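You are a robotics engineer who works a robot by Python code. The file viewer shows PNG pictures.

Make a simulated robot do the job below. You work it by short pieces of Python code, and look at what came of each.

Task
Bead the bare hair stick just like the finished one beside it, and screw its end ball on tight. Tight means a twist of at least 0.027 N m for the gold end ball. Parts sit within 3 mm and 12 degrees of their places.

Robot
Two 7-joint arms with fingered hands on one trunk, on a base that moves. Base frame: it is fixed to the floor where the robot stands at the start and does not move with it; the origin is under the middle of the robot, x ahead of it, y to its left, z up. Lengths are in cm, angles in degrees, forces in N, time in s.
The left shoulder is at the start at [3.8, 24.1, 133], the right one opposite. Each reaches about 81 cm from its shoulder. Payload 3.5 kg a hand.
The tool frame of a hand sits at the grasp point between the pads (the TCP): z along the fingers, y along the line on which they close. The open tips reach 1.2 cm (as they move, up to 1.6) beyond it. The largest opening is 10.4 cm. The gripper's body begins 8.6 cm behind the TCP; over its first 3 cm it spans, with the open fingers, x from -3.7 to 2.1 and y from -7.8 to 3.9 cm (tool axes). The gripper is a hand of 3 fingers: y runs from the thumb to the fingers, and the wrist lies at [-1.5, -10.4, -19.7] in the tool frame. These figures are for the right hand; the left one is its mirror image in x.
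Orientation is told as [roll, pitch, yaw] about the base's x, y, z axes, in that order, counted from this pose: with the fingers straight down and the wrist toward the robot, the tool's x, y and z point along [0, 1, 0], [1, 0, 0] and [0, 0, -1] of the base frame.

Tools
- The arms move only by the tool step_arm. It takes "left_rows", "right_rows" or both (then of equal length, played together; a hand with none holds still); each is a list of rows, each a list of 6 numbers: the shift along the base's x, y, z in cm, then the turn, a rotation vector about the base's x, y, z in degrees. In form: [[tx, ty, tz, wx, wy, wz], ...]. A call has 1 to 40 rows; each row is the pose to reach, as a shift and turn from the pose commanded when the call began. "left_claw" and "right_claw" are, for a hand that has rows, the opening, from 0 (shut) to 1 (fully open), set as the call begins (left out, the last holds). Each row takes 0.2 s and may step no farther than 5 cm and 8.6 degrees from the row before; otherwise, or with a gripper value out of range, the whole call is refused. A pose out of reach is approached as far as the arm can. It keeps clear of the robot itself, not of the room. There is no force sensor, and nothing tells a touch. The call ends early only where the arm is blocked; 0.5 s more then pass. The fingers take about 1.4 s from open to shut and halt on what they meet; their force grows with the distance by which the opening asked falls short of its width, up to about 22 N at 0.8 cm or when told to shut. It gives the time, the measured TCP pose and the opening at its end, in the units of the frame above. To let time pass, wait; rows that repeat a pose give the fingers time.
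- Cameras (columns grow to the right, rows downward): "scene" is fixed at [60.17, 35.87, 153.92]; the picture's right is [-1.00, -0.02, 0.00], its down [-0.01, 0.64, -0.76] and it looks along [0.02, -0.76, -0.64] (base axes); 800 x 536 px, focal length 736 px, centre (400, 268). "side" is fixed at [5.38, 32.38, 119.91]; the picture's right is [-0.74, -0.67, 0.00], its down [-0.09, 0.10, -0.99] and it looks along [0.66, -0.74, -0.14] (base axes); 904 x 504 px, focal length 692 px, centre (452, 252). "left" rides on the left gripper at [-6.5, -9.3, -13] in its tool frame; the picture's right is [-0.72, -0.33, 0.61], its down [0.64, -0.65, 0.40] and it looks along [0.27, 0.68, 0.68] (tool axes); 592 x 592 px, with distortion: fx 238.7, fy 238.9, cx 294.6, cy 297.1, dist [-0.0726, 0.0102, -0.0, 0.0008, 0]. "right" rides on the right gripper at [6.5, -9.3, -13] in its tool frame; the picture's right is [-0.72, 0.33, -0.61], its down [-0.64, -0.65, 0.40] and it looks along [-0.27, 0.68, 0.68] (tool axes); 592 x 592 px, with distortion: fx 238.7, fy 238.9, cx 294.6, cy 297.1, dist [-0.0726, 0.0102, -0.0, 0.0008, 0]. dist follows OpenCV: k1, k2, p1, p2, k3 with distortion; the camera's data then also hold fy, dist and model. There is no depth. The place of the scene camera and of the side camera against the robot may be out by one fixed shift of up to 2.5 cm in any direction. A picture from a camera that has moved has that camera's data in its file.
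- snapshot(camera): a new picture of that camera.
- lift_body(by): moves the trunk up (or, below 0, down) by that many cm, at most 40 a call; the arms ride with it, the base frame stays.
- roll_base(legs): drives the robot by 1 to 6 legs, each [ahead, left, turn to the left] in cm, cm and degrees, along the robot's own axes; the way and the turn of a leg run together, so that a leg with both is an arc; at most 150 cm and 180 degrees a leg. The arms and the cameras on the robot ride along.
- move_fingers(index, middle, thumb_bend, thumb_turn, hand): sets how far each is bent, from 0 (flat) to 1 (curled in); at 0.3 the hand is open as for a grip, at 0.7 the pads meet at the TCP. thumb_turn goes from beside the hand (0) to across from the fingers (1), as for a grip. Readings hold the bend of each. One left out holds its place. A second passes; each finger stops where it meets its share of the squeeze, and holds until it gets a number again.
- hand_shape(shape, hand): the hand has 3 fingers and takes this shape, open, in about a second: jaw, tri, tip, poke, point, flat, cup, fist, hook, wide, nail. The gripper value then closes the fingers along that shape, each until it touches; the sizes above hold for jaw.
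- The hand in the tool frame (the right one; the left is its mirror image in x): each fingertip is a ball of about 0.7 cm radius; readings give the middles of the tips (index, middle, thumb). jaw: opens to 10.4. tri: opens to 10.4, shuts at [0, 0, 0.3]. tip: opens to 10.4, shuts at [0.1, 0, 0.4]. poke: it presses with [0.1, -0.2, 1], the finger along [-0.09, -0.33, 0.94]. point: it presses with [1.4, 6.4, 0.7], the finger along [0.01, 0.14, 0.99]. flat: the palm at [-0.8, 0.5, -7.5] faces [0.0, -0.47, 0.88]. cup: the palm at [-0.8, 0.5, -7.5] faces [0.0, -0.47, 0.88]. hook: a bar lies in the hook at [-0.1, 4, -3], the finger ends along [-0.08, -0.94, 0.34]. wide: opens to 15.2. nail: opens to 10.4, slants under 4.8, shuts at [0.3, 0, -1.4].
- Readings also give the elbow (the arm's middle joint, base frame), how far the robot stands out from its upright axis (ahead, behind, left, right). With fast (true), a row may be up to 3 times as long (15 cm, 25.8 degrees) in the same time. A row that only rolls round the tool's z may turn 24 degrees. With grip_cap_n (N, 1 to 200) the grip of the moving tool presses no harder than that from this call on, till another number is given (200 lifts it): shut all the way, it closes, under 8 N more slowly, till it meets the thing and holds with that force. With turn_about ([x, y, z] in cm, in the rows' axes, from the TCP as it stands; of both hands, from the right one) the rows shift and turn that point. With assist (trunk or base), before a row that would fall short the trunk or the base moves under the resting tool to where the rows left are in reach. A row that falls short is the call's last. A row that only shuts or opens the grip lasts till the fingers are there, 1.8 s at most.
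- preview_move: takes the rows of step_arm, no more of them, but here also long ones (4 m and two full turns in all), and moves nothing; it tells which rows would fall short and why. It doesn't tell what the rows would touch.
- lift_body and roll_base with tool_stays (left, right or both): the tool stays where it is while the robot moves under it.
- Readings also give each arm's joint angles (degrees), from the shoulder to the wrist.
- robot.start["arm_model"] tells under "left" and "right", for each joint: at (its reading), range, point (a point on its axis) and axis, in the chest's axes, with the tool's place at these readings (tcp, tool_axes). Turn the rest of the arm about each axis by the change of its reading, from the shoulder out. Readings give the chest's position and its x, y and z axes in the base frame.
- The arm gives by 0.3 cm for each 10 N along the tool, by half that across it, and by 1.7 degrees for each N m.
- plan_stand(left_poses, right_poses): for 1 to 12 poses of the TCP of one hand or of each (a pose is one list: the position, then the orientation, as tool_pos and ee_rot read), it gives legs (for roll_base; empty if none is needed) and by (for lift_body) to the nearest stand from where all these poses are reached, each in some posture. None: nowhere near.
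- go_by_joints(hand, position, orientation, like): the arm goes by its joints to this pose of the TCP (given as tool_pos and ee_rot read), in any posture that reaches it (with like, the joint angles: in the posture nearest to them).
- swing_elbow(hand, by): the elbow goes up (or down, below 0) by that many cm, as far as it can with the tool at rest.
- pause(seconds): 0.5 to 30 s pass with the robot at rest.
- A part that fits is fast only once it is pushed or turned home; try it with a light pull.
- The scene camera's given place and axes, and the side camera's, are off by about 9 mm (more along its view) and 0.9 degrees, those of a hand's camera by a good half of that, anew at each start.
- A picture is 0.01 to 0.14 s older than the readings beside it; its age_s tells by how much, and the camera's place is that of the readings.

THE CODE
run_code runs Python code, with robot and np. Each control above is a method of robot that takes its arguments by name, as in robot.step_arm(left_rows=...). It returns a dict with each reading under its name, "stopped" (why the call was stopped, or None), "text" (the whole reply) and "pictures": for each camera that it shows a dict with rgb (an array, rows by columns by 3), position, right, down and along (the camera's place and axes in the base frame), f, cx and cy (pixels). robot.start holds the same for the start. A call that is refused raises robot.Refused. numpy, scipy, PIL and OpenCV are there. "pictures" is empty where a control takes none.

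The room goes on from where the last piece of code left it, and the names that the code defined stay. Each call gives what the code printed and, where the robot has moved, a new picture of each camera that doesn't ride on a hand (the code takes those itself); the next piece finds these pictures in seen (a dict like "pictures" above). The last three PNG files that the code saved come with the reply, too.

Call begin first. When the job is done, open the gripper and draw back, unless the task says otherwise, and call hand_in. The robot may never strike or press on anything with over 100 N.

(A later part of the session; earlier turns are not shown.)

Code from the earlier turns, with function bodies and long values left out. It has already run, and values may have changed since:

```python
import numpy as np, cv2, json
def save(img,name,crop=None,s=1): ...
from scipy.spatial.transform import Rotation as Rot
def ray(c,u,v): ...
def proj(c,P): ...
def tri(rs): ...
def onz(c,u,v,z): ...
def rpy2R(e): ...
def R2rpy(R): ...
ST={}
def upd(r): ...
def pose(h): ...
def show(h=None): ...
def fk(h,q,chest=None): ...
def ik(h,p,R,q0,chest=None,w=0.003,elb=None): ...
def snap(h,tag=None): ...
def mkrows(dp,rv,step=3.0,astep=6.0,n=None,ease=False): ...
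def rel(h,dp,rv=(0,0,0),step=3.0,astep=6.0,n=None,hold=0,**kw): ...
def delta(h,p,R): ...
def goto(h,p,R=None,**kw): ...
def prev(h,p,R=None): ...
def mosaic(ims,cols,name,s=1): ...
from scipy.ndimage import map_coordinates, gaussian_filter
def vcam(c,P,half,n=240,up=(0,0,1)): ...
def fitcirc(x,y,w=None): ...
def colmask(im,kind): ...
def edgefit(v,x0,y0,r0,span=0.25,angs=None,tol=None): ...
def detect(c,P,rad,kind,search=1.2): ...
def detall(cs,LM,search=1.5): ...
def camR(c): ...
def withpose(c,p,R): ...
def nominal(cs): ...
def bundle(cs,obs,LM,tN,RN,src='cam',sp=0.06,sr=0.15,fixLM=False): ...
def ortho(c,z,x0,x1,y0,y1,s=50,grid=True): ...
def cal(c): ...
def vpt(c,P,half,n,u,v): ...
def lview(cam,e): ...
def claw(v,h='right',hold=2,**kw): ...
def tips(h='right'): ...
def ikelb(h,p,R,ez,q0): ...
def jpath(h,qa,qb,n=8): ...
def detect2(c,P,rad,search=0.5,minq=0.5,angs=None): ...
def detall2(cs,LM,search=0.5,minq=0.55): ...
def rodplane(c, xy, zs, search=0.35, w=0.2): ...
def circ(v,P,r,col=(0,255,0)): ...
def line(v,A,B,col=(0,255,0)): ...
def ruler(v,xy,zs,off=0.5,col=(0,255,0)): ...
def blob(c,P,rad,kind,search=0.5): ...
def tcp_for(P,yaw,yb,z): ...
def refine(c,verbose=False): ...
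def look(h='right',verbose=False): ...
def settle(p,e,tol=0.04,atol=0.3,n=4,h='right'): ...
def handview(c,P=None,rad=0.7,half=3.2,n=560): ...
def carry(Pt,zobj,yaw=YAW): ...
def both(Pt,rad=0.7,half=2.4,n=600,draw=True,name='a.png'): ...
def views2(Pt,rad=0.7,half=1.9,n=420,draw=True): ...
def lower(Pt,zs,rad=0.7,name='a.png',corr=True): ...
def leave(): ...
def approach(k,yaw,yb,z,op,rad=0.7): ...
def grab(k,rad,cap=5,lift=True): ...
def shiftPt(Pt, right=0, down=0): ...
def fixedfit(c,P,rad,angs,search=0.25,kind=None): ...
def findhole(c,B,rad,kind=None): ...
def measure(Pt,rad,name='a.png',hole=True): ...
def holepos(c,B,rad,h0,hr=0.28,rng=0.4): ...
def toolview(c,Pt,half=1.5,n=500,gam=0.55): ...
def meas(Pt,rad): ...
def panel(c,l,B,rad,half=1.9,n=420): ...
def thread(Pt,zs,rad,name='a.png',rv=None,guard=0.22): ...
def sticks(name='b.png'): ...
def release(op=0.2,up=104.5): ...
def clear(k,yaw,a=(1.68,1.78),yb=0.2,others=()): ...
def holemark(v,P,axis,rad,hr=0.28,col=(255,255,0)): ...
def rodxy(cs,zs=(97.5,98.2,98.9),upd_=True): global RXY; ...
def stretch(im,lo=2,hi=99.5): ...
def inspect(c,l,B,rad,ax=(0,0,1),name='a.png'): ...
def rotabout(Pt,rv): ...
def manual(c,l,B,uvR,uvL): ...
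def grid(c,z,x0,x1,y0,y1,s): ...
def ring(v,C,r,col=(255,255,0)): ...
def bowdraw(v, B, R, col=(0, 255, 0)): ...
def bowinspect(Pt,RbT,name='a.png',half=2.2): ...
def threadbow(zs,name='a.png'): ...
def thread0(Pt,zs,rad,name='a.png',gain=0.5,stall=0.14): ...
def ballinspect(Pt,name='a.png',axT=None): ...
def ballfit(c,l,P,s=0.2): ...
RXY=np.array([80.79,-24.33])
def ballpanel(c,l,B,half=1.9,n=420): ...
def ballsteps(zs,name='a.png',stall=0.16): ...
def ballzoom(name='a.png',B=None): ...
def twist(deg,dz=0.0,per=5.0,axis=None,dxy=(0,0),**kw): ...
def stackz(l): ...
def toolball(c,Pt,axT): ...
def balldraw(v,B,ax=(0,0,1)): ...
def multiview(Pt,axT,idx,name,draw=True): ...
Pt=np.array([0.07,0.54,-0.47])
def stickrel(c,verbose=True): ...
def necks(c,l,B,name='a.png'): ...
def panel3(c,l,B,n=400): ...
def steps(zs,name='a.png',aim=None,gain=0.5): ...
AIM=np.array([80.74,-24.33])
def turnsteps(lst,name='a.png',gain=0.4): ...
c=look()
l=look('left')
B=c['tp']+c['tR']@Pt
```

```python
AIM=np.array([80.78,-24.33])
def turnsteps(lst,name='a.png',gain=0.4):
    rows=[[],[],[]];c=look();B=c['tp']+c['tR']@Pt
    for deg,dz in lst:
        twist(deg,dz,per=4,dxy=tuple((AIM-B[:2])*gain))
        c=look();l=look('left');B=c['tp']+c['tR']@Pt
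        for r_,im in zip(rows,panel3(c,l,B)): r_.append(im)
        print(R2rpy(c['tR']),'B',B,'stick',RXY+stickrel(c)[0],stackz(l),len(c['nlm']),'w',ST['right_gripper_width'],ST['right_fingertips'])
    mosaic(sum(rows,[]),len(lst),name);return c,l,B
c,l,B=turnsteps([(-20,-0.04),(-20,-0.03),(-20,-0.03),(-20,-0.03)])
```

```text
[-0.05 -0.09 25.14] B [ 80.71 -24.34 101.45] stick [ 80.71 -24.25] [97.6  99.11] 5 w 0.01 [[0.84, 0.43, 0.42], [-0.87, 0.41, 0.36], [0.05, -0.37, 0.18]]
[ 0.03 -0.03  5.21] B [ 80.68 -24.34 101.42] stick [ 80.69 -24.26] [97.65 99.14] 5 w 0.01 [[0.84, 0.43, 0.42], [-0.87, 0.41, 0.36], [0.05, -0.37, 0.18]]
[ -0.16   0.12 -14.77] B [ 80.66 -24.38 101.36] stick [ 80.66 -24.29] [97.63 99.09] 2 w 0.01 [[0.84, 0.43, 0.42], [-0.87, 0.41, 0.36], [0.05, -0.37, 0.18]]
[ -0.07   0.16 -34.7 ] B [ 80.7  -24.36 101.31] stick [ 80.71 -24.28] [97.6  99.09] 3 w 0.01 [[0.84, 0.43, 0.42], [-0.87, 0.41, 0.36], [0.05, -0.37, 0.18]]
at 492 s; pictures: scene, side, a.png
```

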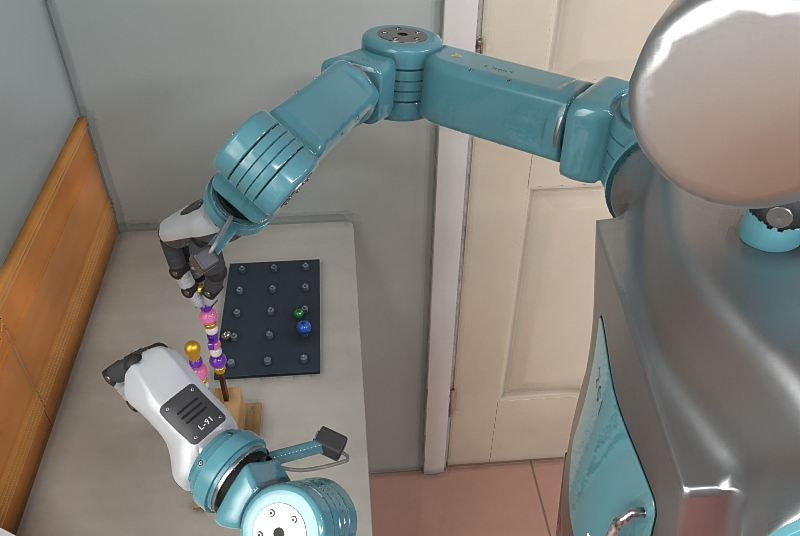

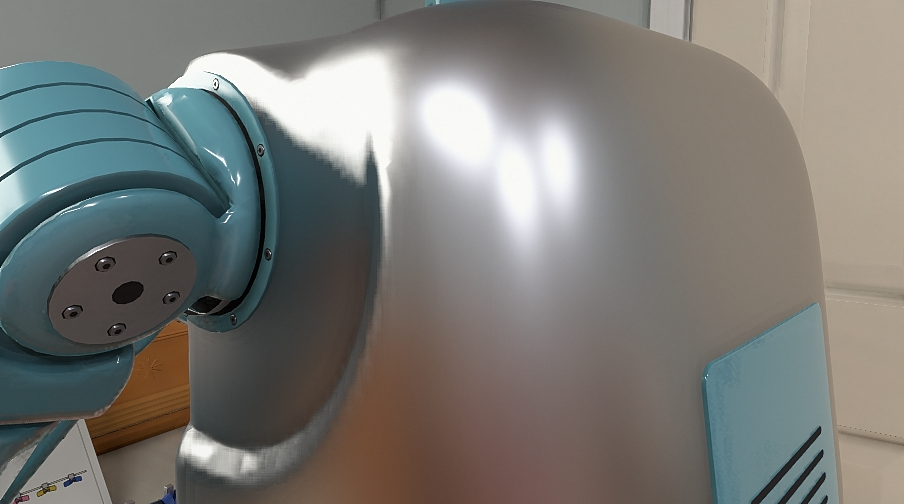

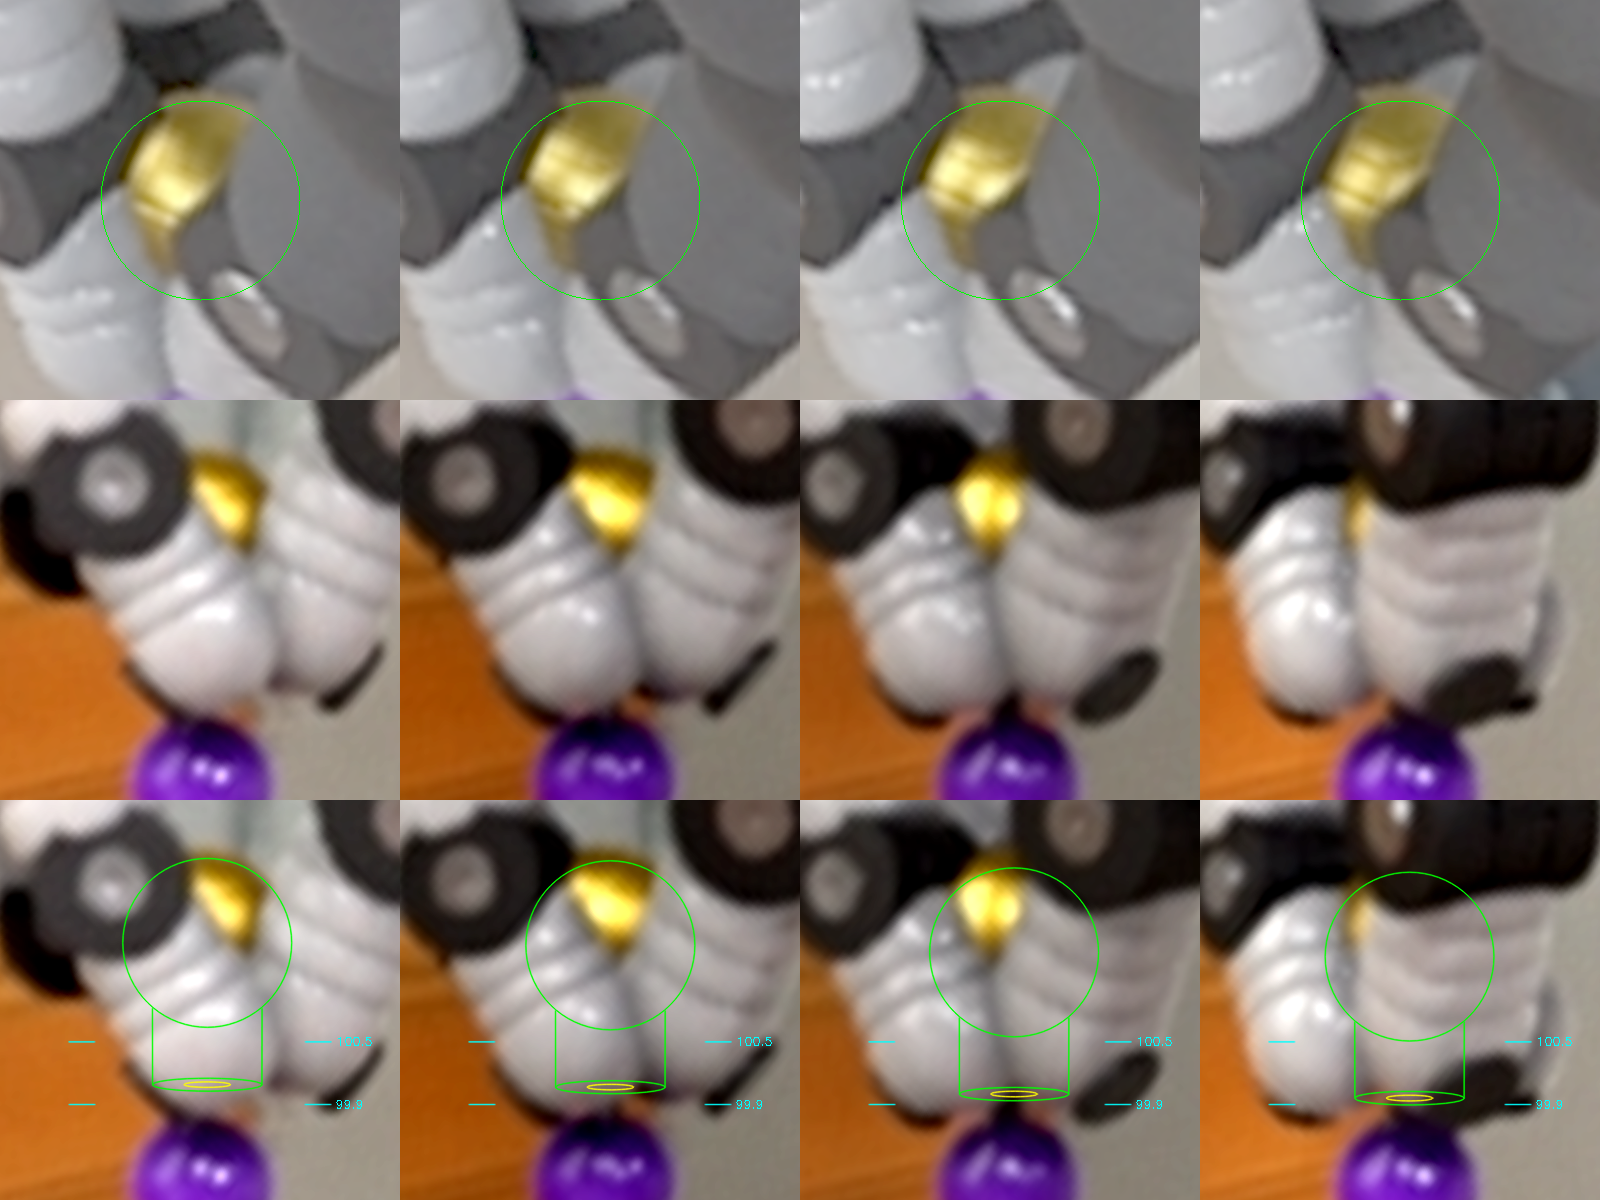

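```python
rows=[[],[],[]]
for dz in (0.2,0.2,0.2):
    rel('right',[0,0,dz],step=0.1,hold=1)
    c=look();l=look('left');B=c['tp']+c['tR']@Pt
    for r_,im in zip(rows,panel3(c,l,B)): r_.append(im)
    print('B',B,stackz(l),ST['right_fingertips'])
mosaic(sum(rows,[]),3,'a.png')
```

```text
B [ 80.7  -24.33 101.52] [97.76 99.24] [[0.84, 0.43, 0.42], [-0.87, 0.41, 0.36], [0.05, -0.37, 0.18]]
B [ 80.73 -24.35 101.7 ] [97.97 99.46] [[0.84, 0.43, 0.42], [-0.87, 0.41, 0.36], [0.05, -0.37, 0.18]]
B [ 80.72 -24.37 101.94] [98.2  99.69] [[0.84, 0.43, 0.42], [-0.87, 0.41, 0.36], [0.05, -0.37, 0.18]]
at 495 s; pictures: scene, side, a.png
```

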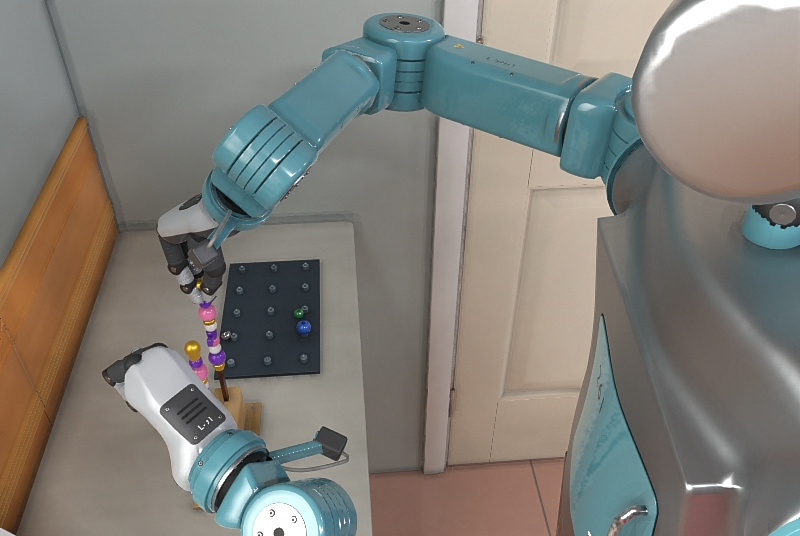

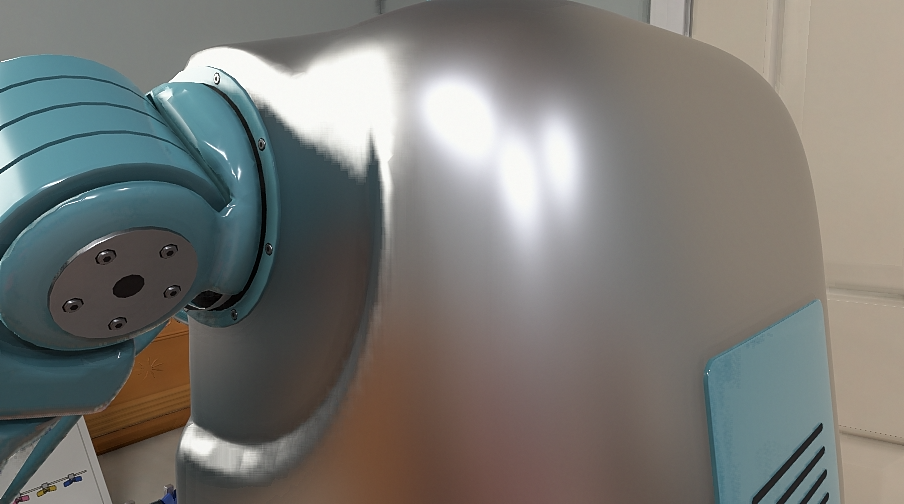

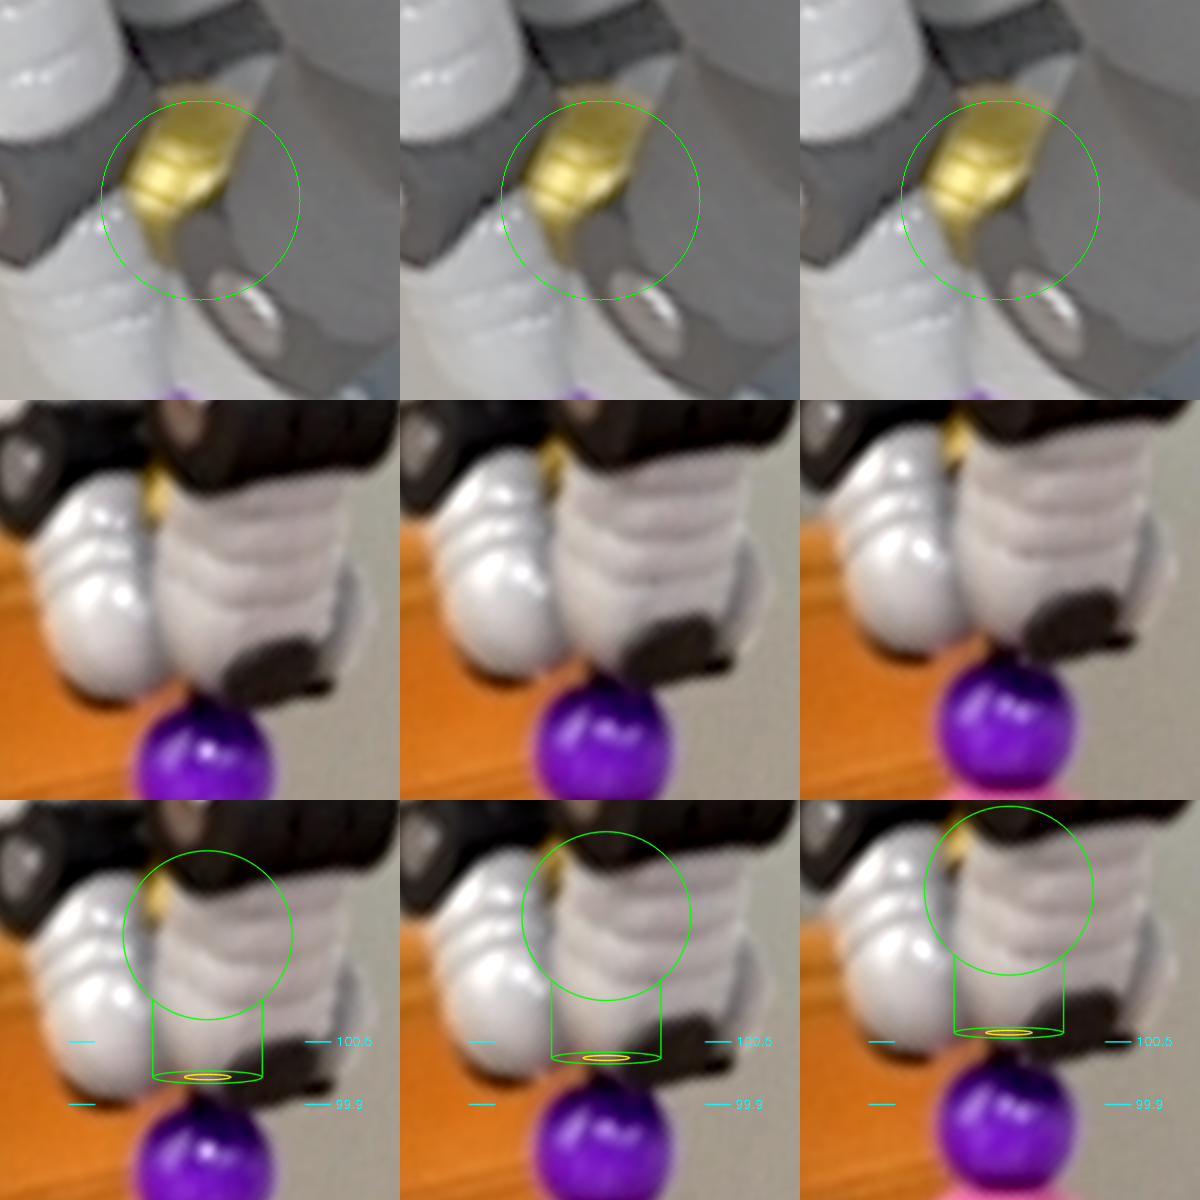

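```python
c=look();B=c['tp']+c['tR']@Pt
rel('right',[0,0,101.34-B[2]],step=0.15,hold=1)
c=look();l=look('left');print(c['tp']+c['tR']@Pt,stackz(l))
rows=[[],[],[]]
for op in (0.08,0.16,0.3):
    claw(op,hold=4)
    c=look();l=look('left');B=c['tp']+c['tR']@Pt
    for r_,im in zip(rows,panel3(c,l,B)): r_.append(im)
    print('B',B,stackz(l),ST['right_gripper_width'],ST['right_fingertips'])
mosaic(sum(rows,[]),3,'a.png')
```

```text
[ 80.73 -24.34 101.39] [97.64 99.11]
B [ 80.72 -24.34 101.42] [97.68 99.15] 0.76 [[0.84, 1.22, 0.51], [-0.78, 1.05, 0.4], [-0.02, -1.24, 0.34]]
B [ 80.71 -24.34 101.41] [97.61 99.1 ] 1.67 [[0.95, 1.57, 0.44], [-0.92, 1.47, 0.41], [0.01, -1.57, 0.25]]
B [ 80.71 -24.34 101.41] [97.59 99.1 ] 3.07 [[0.93, 2.19, 0.45], [-0.96, 2.27, 0.36], [0.02, -2.39, 0.37]]
at 500 s; pictures: scene, side, a.png
```

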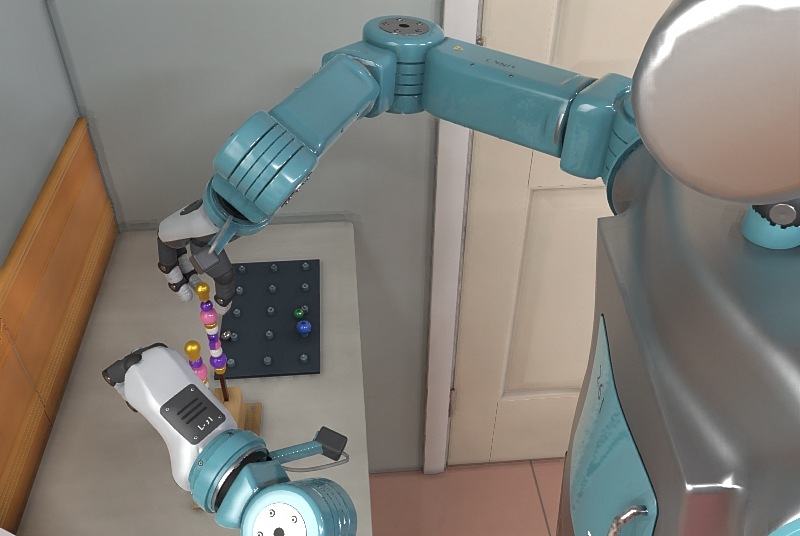

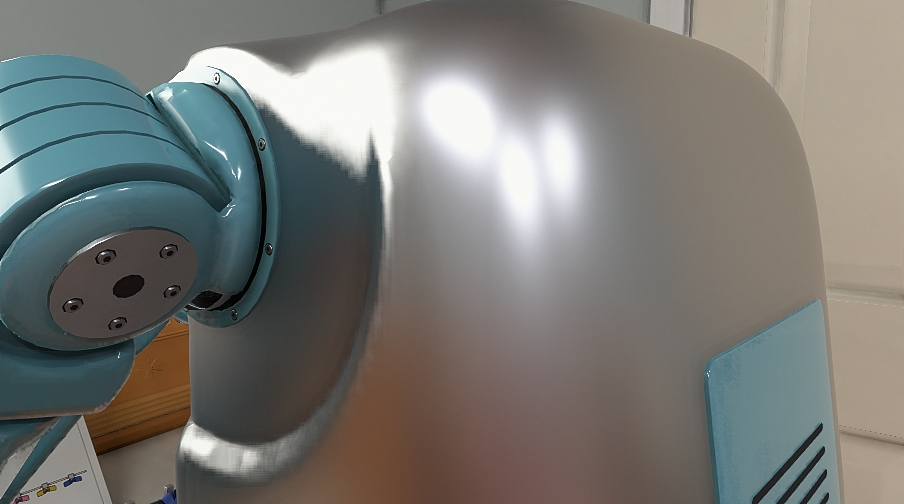

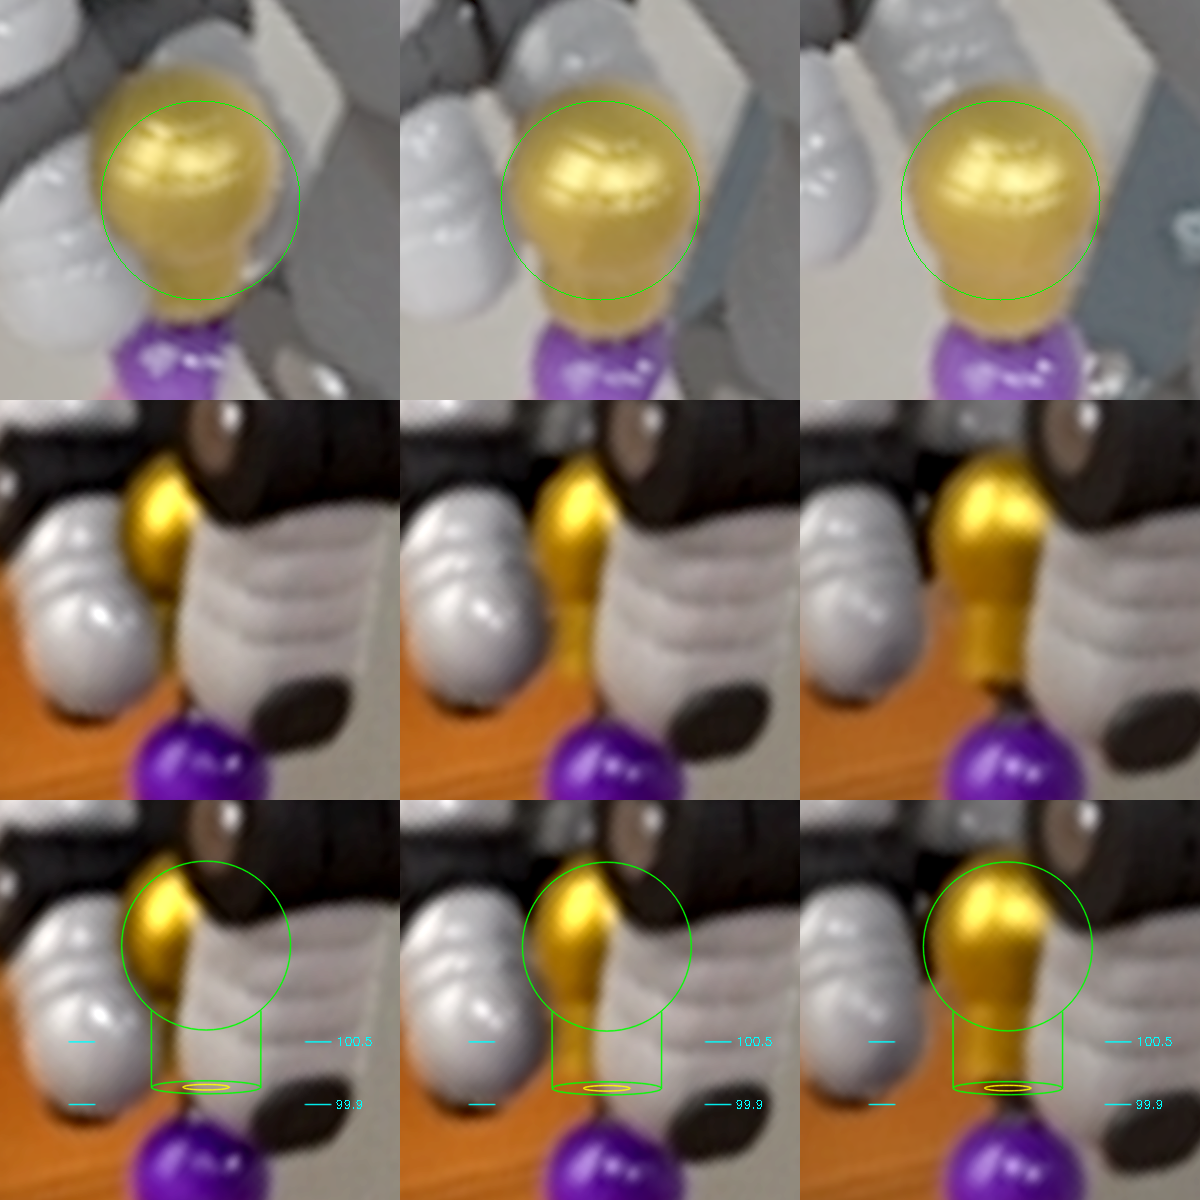

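```python
AX=np.array([80.76,-24.31])
def swing(yaw,z,yb=0.2,per=7.0):
    # turn the hand round the rod axis to the given yaw and TCP height
    c=look();y0=R2rpy(c['tR'])[2];n=max(1,int(np.ceil(abs(yaw-y0)/per)))
    p0=c['tp'];R0=c['tR'];off0=R0.T@(np.r_[AX,p0[2]]-p0);rows=[]
    Rend=rpy2R([0,0,yaw]);tilt=Rot.from_matrix(Rend@(Rot.from_rotvec([0,0,yaw-y0],degrees=True).as_matrix()@R0).T).as_rotvec()
    for i in range(1,n+1):
        s=i/n;Rr=Rot.from_rotvec(tilt*s)*Rot.from_rotvec([0,0,(yaw-y0)*s],degrees=True)
        off=off0*(1-s)+np.array([0,yb,0])*s
        p=np.r_[AX,p0[2]*(1-s)+z*s]-Rr.as_matrix()@R0@off
        rows.append([float(x) for x in np.r_[p-p0,Rr.as_rotvec(degrees=True)]])
    r=upd(robot.step_arm(right_rows=rows+[rows[-1]]))
    if r['stopped'] or 'short' in r['text']: print('NOTE',r['stopped'],[x for x in r['text'].split('\n') if 'short' in x])
def ballz(l,z0=101.4):
    out=[]
    for z,r,angs in((z0,0.8,np.arange(170,371,3)),(97.6,1.0,np.r_[np.arange(-50,51,4),np.arange(130,231,4)])):
        o,d=fixedfit(l,np.r_[RXY,z],r,angs,0.35);t=np.linalg.norm(RXY-o[:2])/np.linalg.norm(d[:2]);out.append((o+d*t)[2])
    return np.round([out[0],out[1],out[0]-out[1]],3)
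def lview(l,n=400):
    w=vcam(l,np.r_[RXY,100.6],2.2,n);w['rgb']=stretch((w['rgb']/255.)**0.8*255);ruler(w,RXY,[99.8,100.0,100.2,102.0,102.2],1.0,(0,255,255));return w['rgb']
swing(25,103.6)
l=look('left');c=look();print(ballz(l),c['tp'])
v=vcam(c,np.r_[RXY,100.6],2.2,600)
w=vcam(l,[79.9,-15.95,100.6],2.2,600);w['rgb']=stretch((w['rgb']/255.)**0.8*255);ruler(w,[79.9,-15.95],[99.8,100.0,100.2,102.0,102.2],1.0,(0,255,255))
mosaic([v['rgb'],lview(l,600),w['rgb']],3,'a.png')
```

```text
[101.25  97.61   3.63] [ 80.69 -24.33 103.63]
at 503 s; pictures: scene, side, a.png
```

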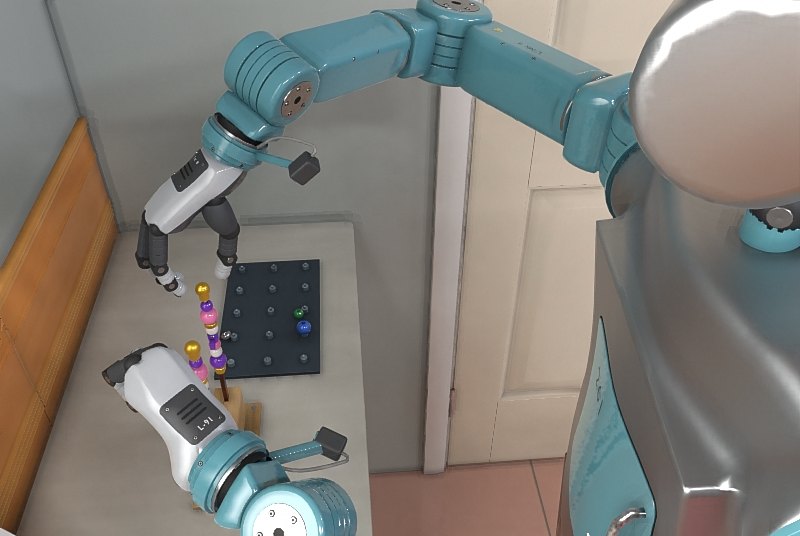

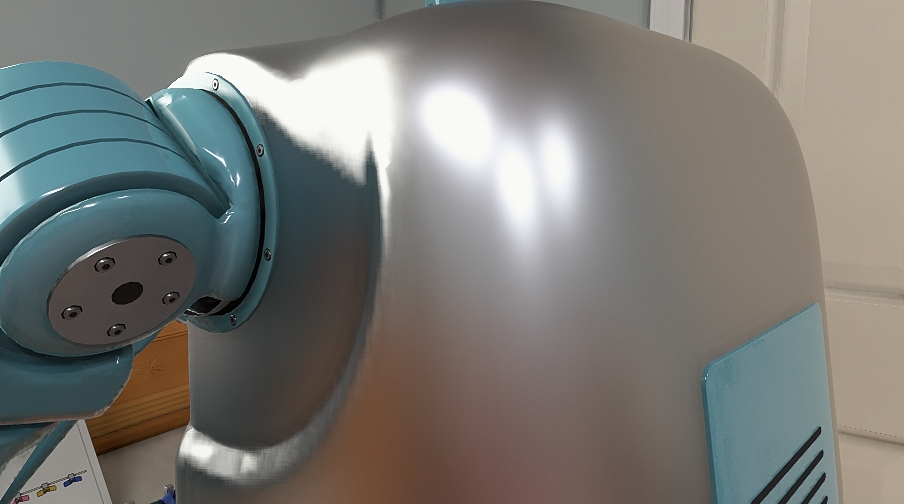

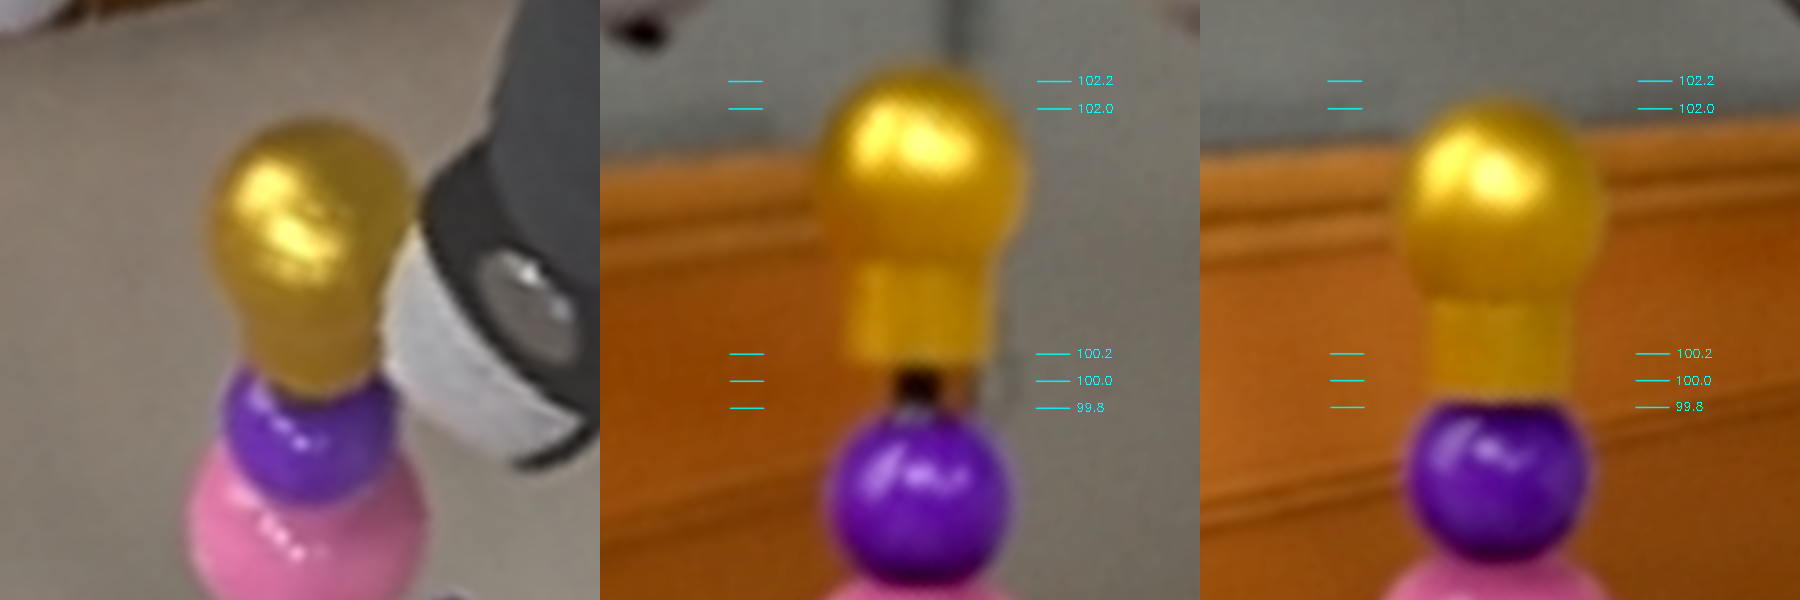

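```python
def balltop(l,xy=None):
    xy=RXY if xy is None else np.array(xy);n=440;v=vcam(l,np.r_[xy,100.6],2.2,n);im=v['rgb'].astype(float)
    def zof(u,w):
        o,d=ray(v,u,w);t=np.linalg.norm(xy-o[:2])/np.linalg.norm(d[:2]);return (o+d*t)[2]
    s=gaussian_filter(im[...,0]-im[...,2],1.5)
    # centre column from the neck
    g=gaussian_filter(im[...,1]-im[...,2],1.5)
    row=g[215:245].mean(0);m=row>0.5*(row.max()+np.median(row[130:150]));uc=int(np.where(m)[0].mean())
    p=s[:,uc-15:uc+16].mean(1);lo=p[15:30].mean();hi=p[85:100].mean();th=lo+0.4*(hi-lo);i=np.argmax(p[20:]>th)+20;top=i-1+(th-p[i-1])/(p[i]-p[i-1])
    q=gaussian_filter(im[...,1],1.5)[:,uc-8:uc+9].mean(1);j=np.argmin(np.gradient(q)[250:320])+250
    return np.round([zof(uc,top),zof(uc,j)],3)
l=look('left');print(balltop(l),balltop(l,[79.9,-15.95]))
BZ=101.5
swing(105,BZ+0.6)
c=settle(tcp_for(np.r_[AX-[0.04,0],BZ],105,0.2,BZ+0.6),[0,0,105],tol=0.08,atol=0.6,n=2)
print(RXY+stickrel(c)[0])
Pt=np.array([0,0.2,0.6]);l=look('left');B=c['tp']+c['tR']@Pt;a=panel3(c,l,B)
claw(0.05,hold=6,grip_cap_n=5)
c=look();l=look('left');B=c['tp']+c['tR']@Pt;b=panel3(c,l,B)
print(B,RXY+stickrel(c)[0],stackz(l),ST['right_gripper_width'],ST['right_fingertips'])
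mosaic(list(a)+list(b),3,'a.png')
```

```text
[102.28 100.1 ] [102.06  99.82]
settled 0 err [-0.06 -0.04  0.06] [ 0.02  0.32 -0.1 ] 0
[ 80.6  -24.53]
[ 80.83 -24.19 101.47] [ 80.66 -24.28] [97.59 99.13] 1.14 [[0.93, 1.06, 0.48], [-0.83, 1.12, 0.37], [0.01, -1.29, 0.2]]
at 508 s; pictures: scene, side, a.png
```

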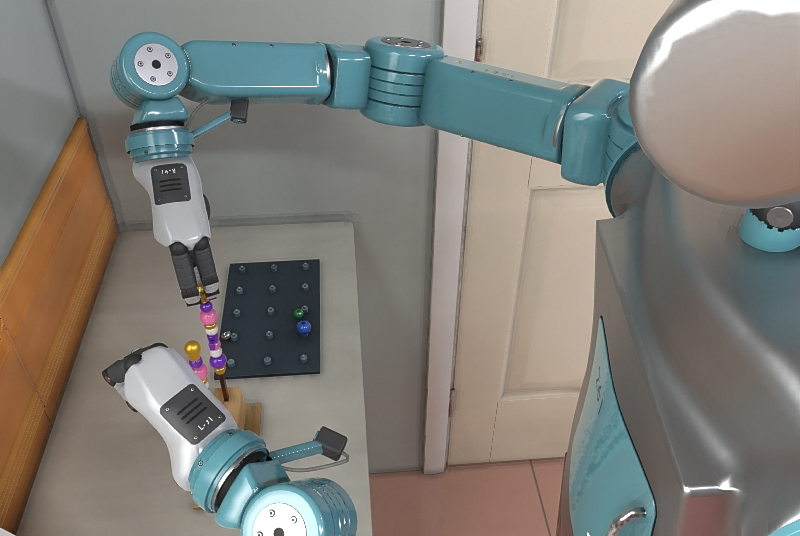

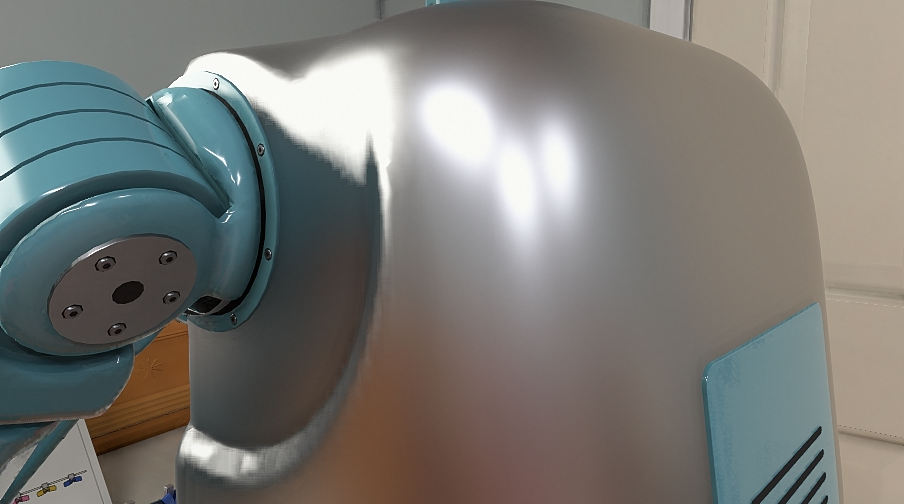

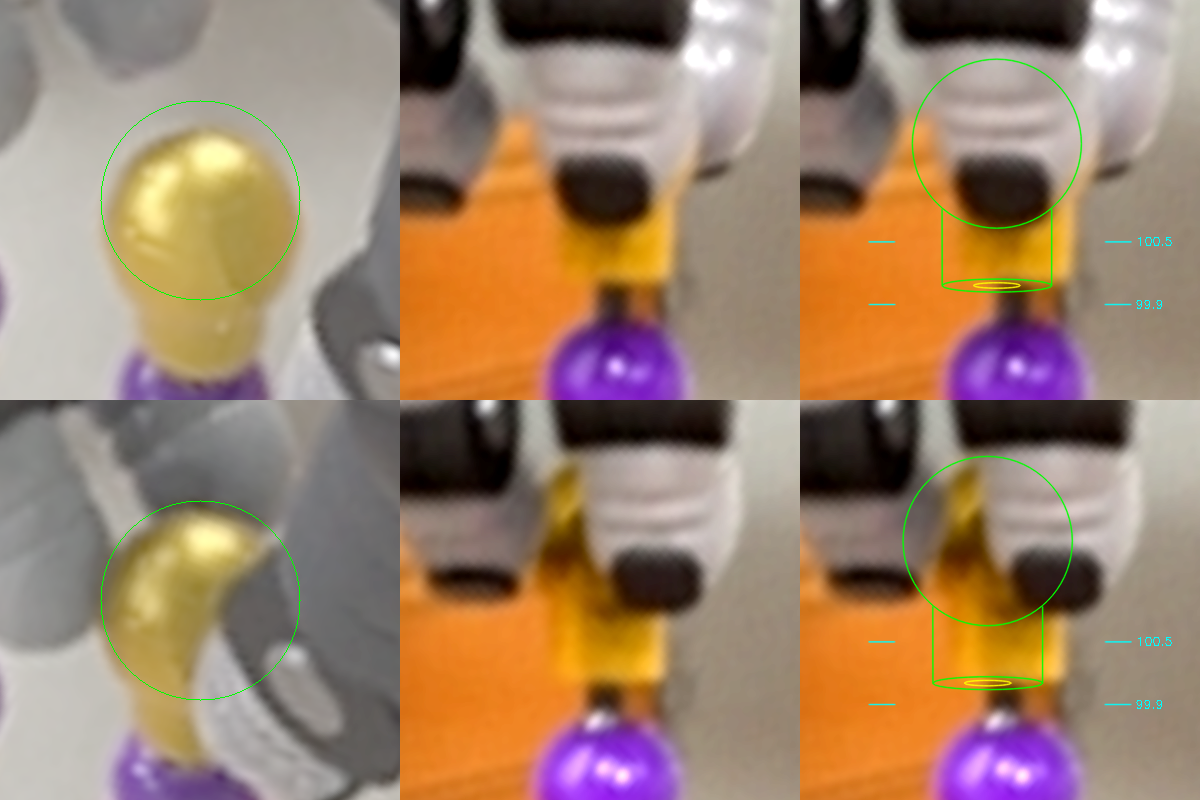

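```python
def turn(total,dz=-0.05,seg=35,pan=None):
    k=int(np.ceil(abs(total)/seg));c=look()
    for i in range(k):
        B=c['tp']+c['tR']@Pt
        twist(total/k,dz/k,per=5,dxy=tuple((AX-B[:2])*0.5))
        c=look();l=look('left');B=c['tp']+c['tR']@Pt
        if pan is not None: pan.append(panel3(c,l,B))
        print('  ',R2rpy(c['tR'])[2],'B',B,'stick',RXY+stickrel(c)[0],stackz(l),'w',ST['right_gripper_width'],ST['right_fingertips'])
Pt=np.array([0.08,0.12,0.6]);pan=[]
turn(-140,pan=pan)
claw(0.3,hold=4)
swing(25,103.6);l=look('left');print('top',balltop(l),stackz(l))
mosaic([p[0] for p in pan]+[p[1] for p in pan]+[lview(l)],4,'a.png')
```

```text
69.79323412615354 B [ 80.68 -24.41 101.54] stick [ 80.56 -24.33] [97.6  99.09] w 1.07 [[0.93, 1.06, 0.48], [-0.95, 0.97, 0.3], [0.08, -1.19, 0.24]]
   34.844273202635975 B [ 80.72 -24.38 101.51] stick [ 80.66 -24.27] [97.59 99.07] w 1.07 [[0.93, 1.06, 0.48], [-0.95, 0.97, 0.3], [0.08, -1.19, 0.24]]
   0.03878063821347869 B [ 80.69 -24.36 101.42] stick [ 80.61 -24.25] [97.59 99.08] w 1.07 [[0.99, 1.0, 0.4], [-0.95, 0.97, 0.3], [0.01, -1.19, 0.22]]
   -35.06332863175213 B [ 80.65 -24.33 101.44] stick [ 80.63 -24.27] [97.59 99.07] w 1.08 [[0.96, 1.02, 0.33], [-0.95, 0.97, 0.3], [0.01, -1.19, 0.22]]
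top [102.25 100.04] [97.59 99.07]
at 519 s; pictures: scene, side, a.png
```

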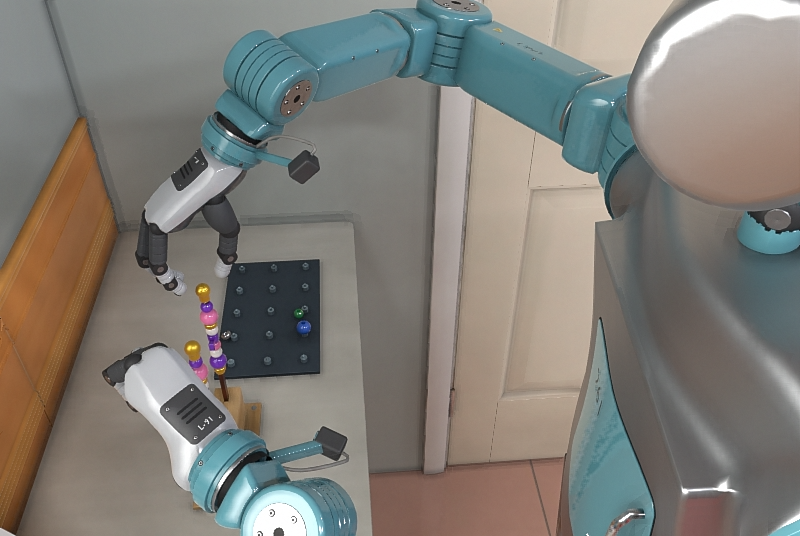

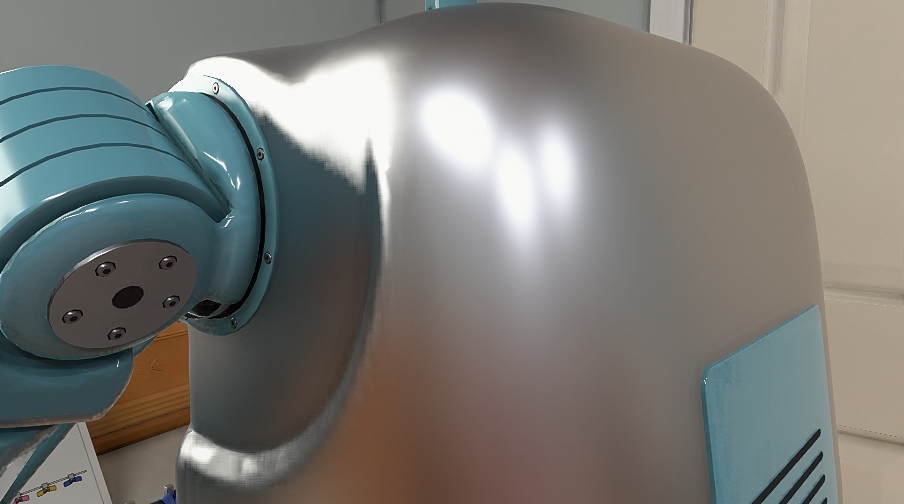

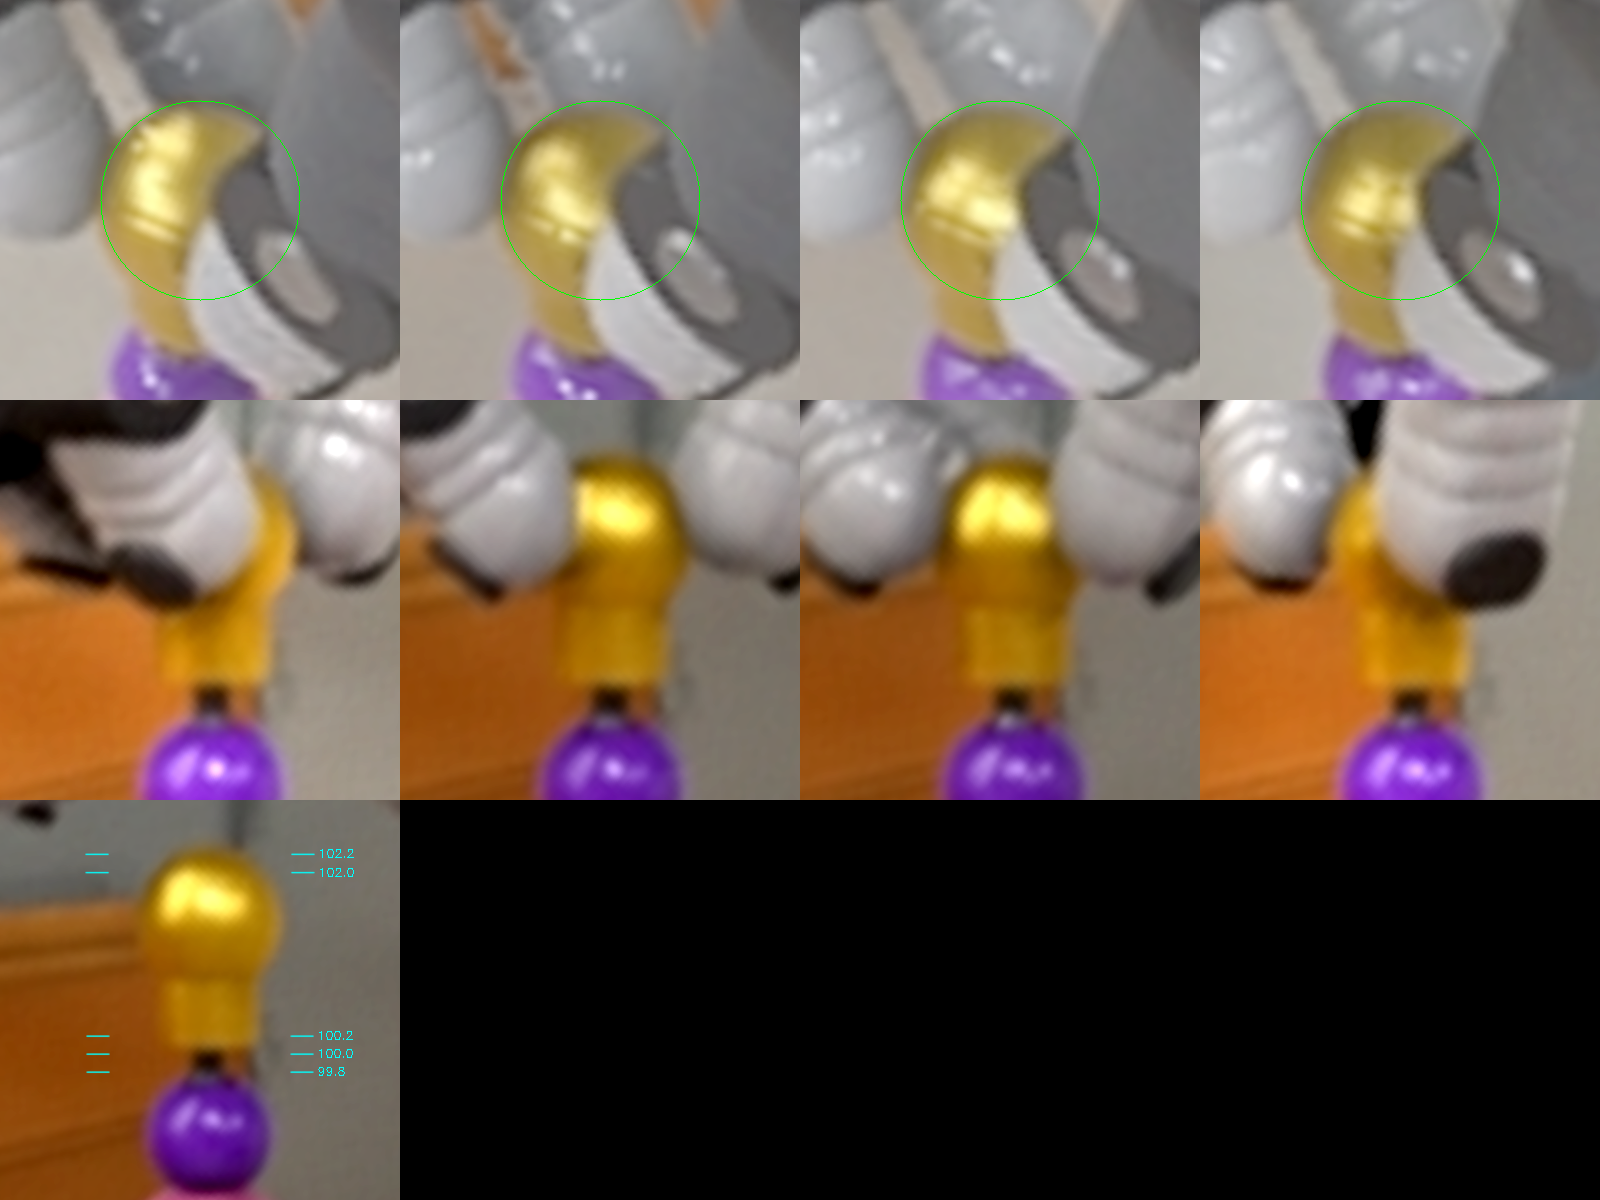

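```python
AX=np.array([80.74,-24.32]);HIST=[]
def stroke(BZ,cap=5,op=0.05,zt=0.45,y0=105,total=-140,dz=-0.04,pan=None):
    global Pt
    swing(y0,BZ+zt,yb=0.12)
    c=settle(tcp_for(np.r_[AX-[0.04,0],BZ],y0,0.12,BZ+zt),[0,0,y0],tol=0.1,atol=0.6,n=2)
    claw(op,hold=6,grip_cap_n=cap)
    Pt=np.array([0.08,0.12,zt]);print('  grip',ST['right_gripper_width'],ST['right_fingertips'])
    turn(total,dz=dz,seg=47,pan=pan)
    claw(0.3,hold=4)
    swing(25,103.6);l=look('left');t=balltop(l);HIST.append(np.r_[t,stackz(l)]);print('top',t,stackz(l));return t,l
ims=[];t=np.array([102.25,100.04])
for i in range(3):
    t,l=stroke((t[0]-0.79+t[1]+1.42)/2);ims.append(lview(l,500))
mosaic(ims,3,'a.png');sticks('b.png')
```

```text
settled 0 err [-0.04 -0.09  0.05] [ 0.02  0.32 -0.1 ] 0
  grip 1.3 [[0.85, 1.15, 0.38], [-0.88, 1.17, 0.26], [-0.01, -1.32, 0.26]]
   58.33722823934711 B [ 80.75 -24.27 101.4 ] stick [ 80.69 -24.19] [97.61 99.1 ] w 1.29 [[0.76, 1.2, 0.34], [-0.88, 1.17, 0.26], [-0.01, -1.32, 0.26]]
   11.760900203050912 B [ 80.71 -24.34 101.45] stick [ 80.61 -24.24] [97.61 99.09] w 1.29 [[0.76, 1.2, 0.34], [-0.88, 1.17, 0.26], [-0.01, -1.32, 0.26]]
   -35.0243516401539 B [ 80.62 -24.34 101.51] stick [ 80.65 -24.34] [97.6 99.1] w 1.15 [[0.96, 1.02, 0.44], [-0.9, 1.05, 0.45], [0.01, -1.25, 0.27]]
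top [102.25 100.05] [97.6 99.1]
settled 2 err [-0.02  0.03 -0.06] [0.07 0.05 0.32] 1
  grip 1.05 [[0.78, 1.04, 0.36], [-0.85, 1.21, 0.34], [-0.02, -1.27, 0.29]]
   58.12103451717645 B [ 80.71 -24.38 101.51] stick [ 80.76 -24.34] [97.61 99.09] w 1.08 [[0.85, 0.97, 0.47], [-0.9, 1.17, 0.38], [0.0, -1.32, 0.13]]
   11.596741957328602 B [ 80.6  -24.4  101.54] stick [ 80.52 -24.41] [97.61 99.09] w 1.03 [[0.85, 0.97, 0.47], [-0.9, 1.17, 0.38], [0.04, -1.31, 0.3]]
   -35.171131486628674 B [ 80.65 -24.3  101.4 ] stick [ 80.53 -24.29] [97.59 99.07] w 0.94 [[0.85, 0.97, 0.47], [-0.9, 1.17, 0.38], [-0.09, -1.28, 0.29]]
top [102.22 100.01] [97.61 99.08]
settled 2 err [-0.02 -0.04  0.01] [-0.15  0.3   0.22] 1
  grip 1.35 [[0.91, 1.23, 0.39], [-0.92, 1.3, 0.27], [0.07, -1.15, 0.14]]
   58.31739604047516 B [ 80.66 -24.34 101.39] stick [ 80.77 -24.18] [97.64 99.14] w 1.32 [[0.77, 1.27, 0.28], [-0.96, 1.32, 0.46], [0.07, -1.15, 0.14]]
   11.75841843725808 B [ 80.59 -24.39 101.31] stick [ 80.51 -24.33] [97.64 99.14] w 1.31 [[0.77, 1.27, 0.28], [-0.96, 1.32, 0.46], [0.07, -1.15, 0.14]]
   -34.96912337293003 B [ 80.65 -24.26 101.38] stick [ 80.67 -24.39] [97.65 99.13] w 1.37 [[0.84, 1.25, 0.3], [-0.85, 1.29, 0.22], [0.07, -1.15, 0.14]]
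top [102.19  99.99] [97.6  99.08]
at 570 s; pictures: scene, side, a.png, b.png
```

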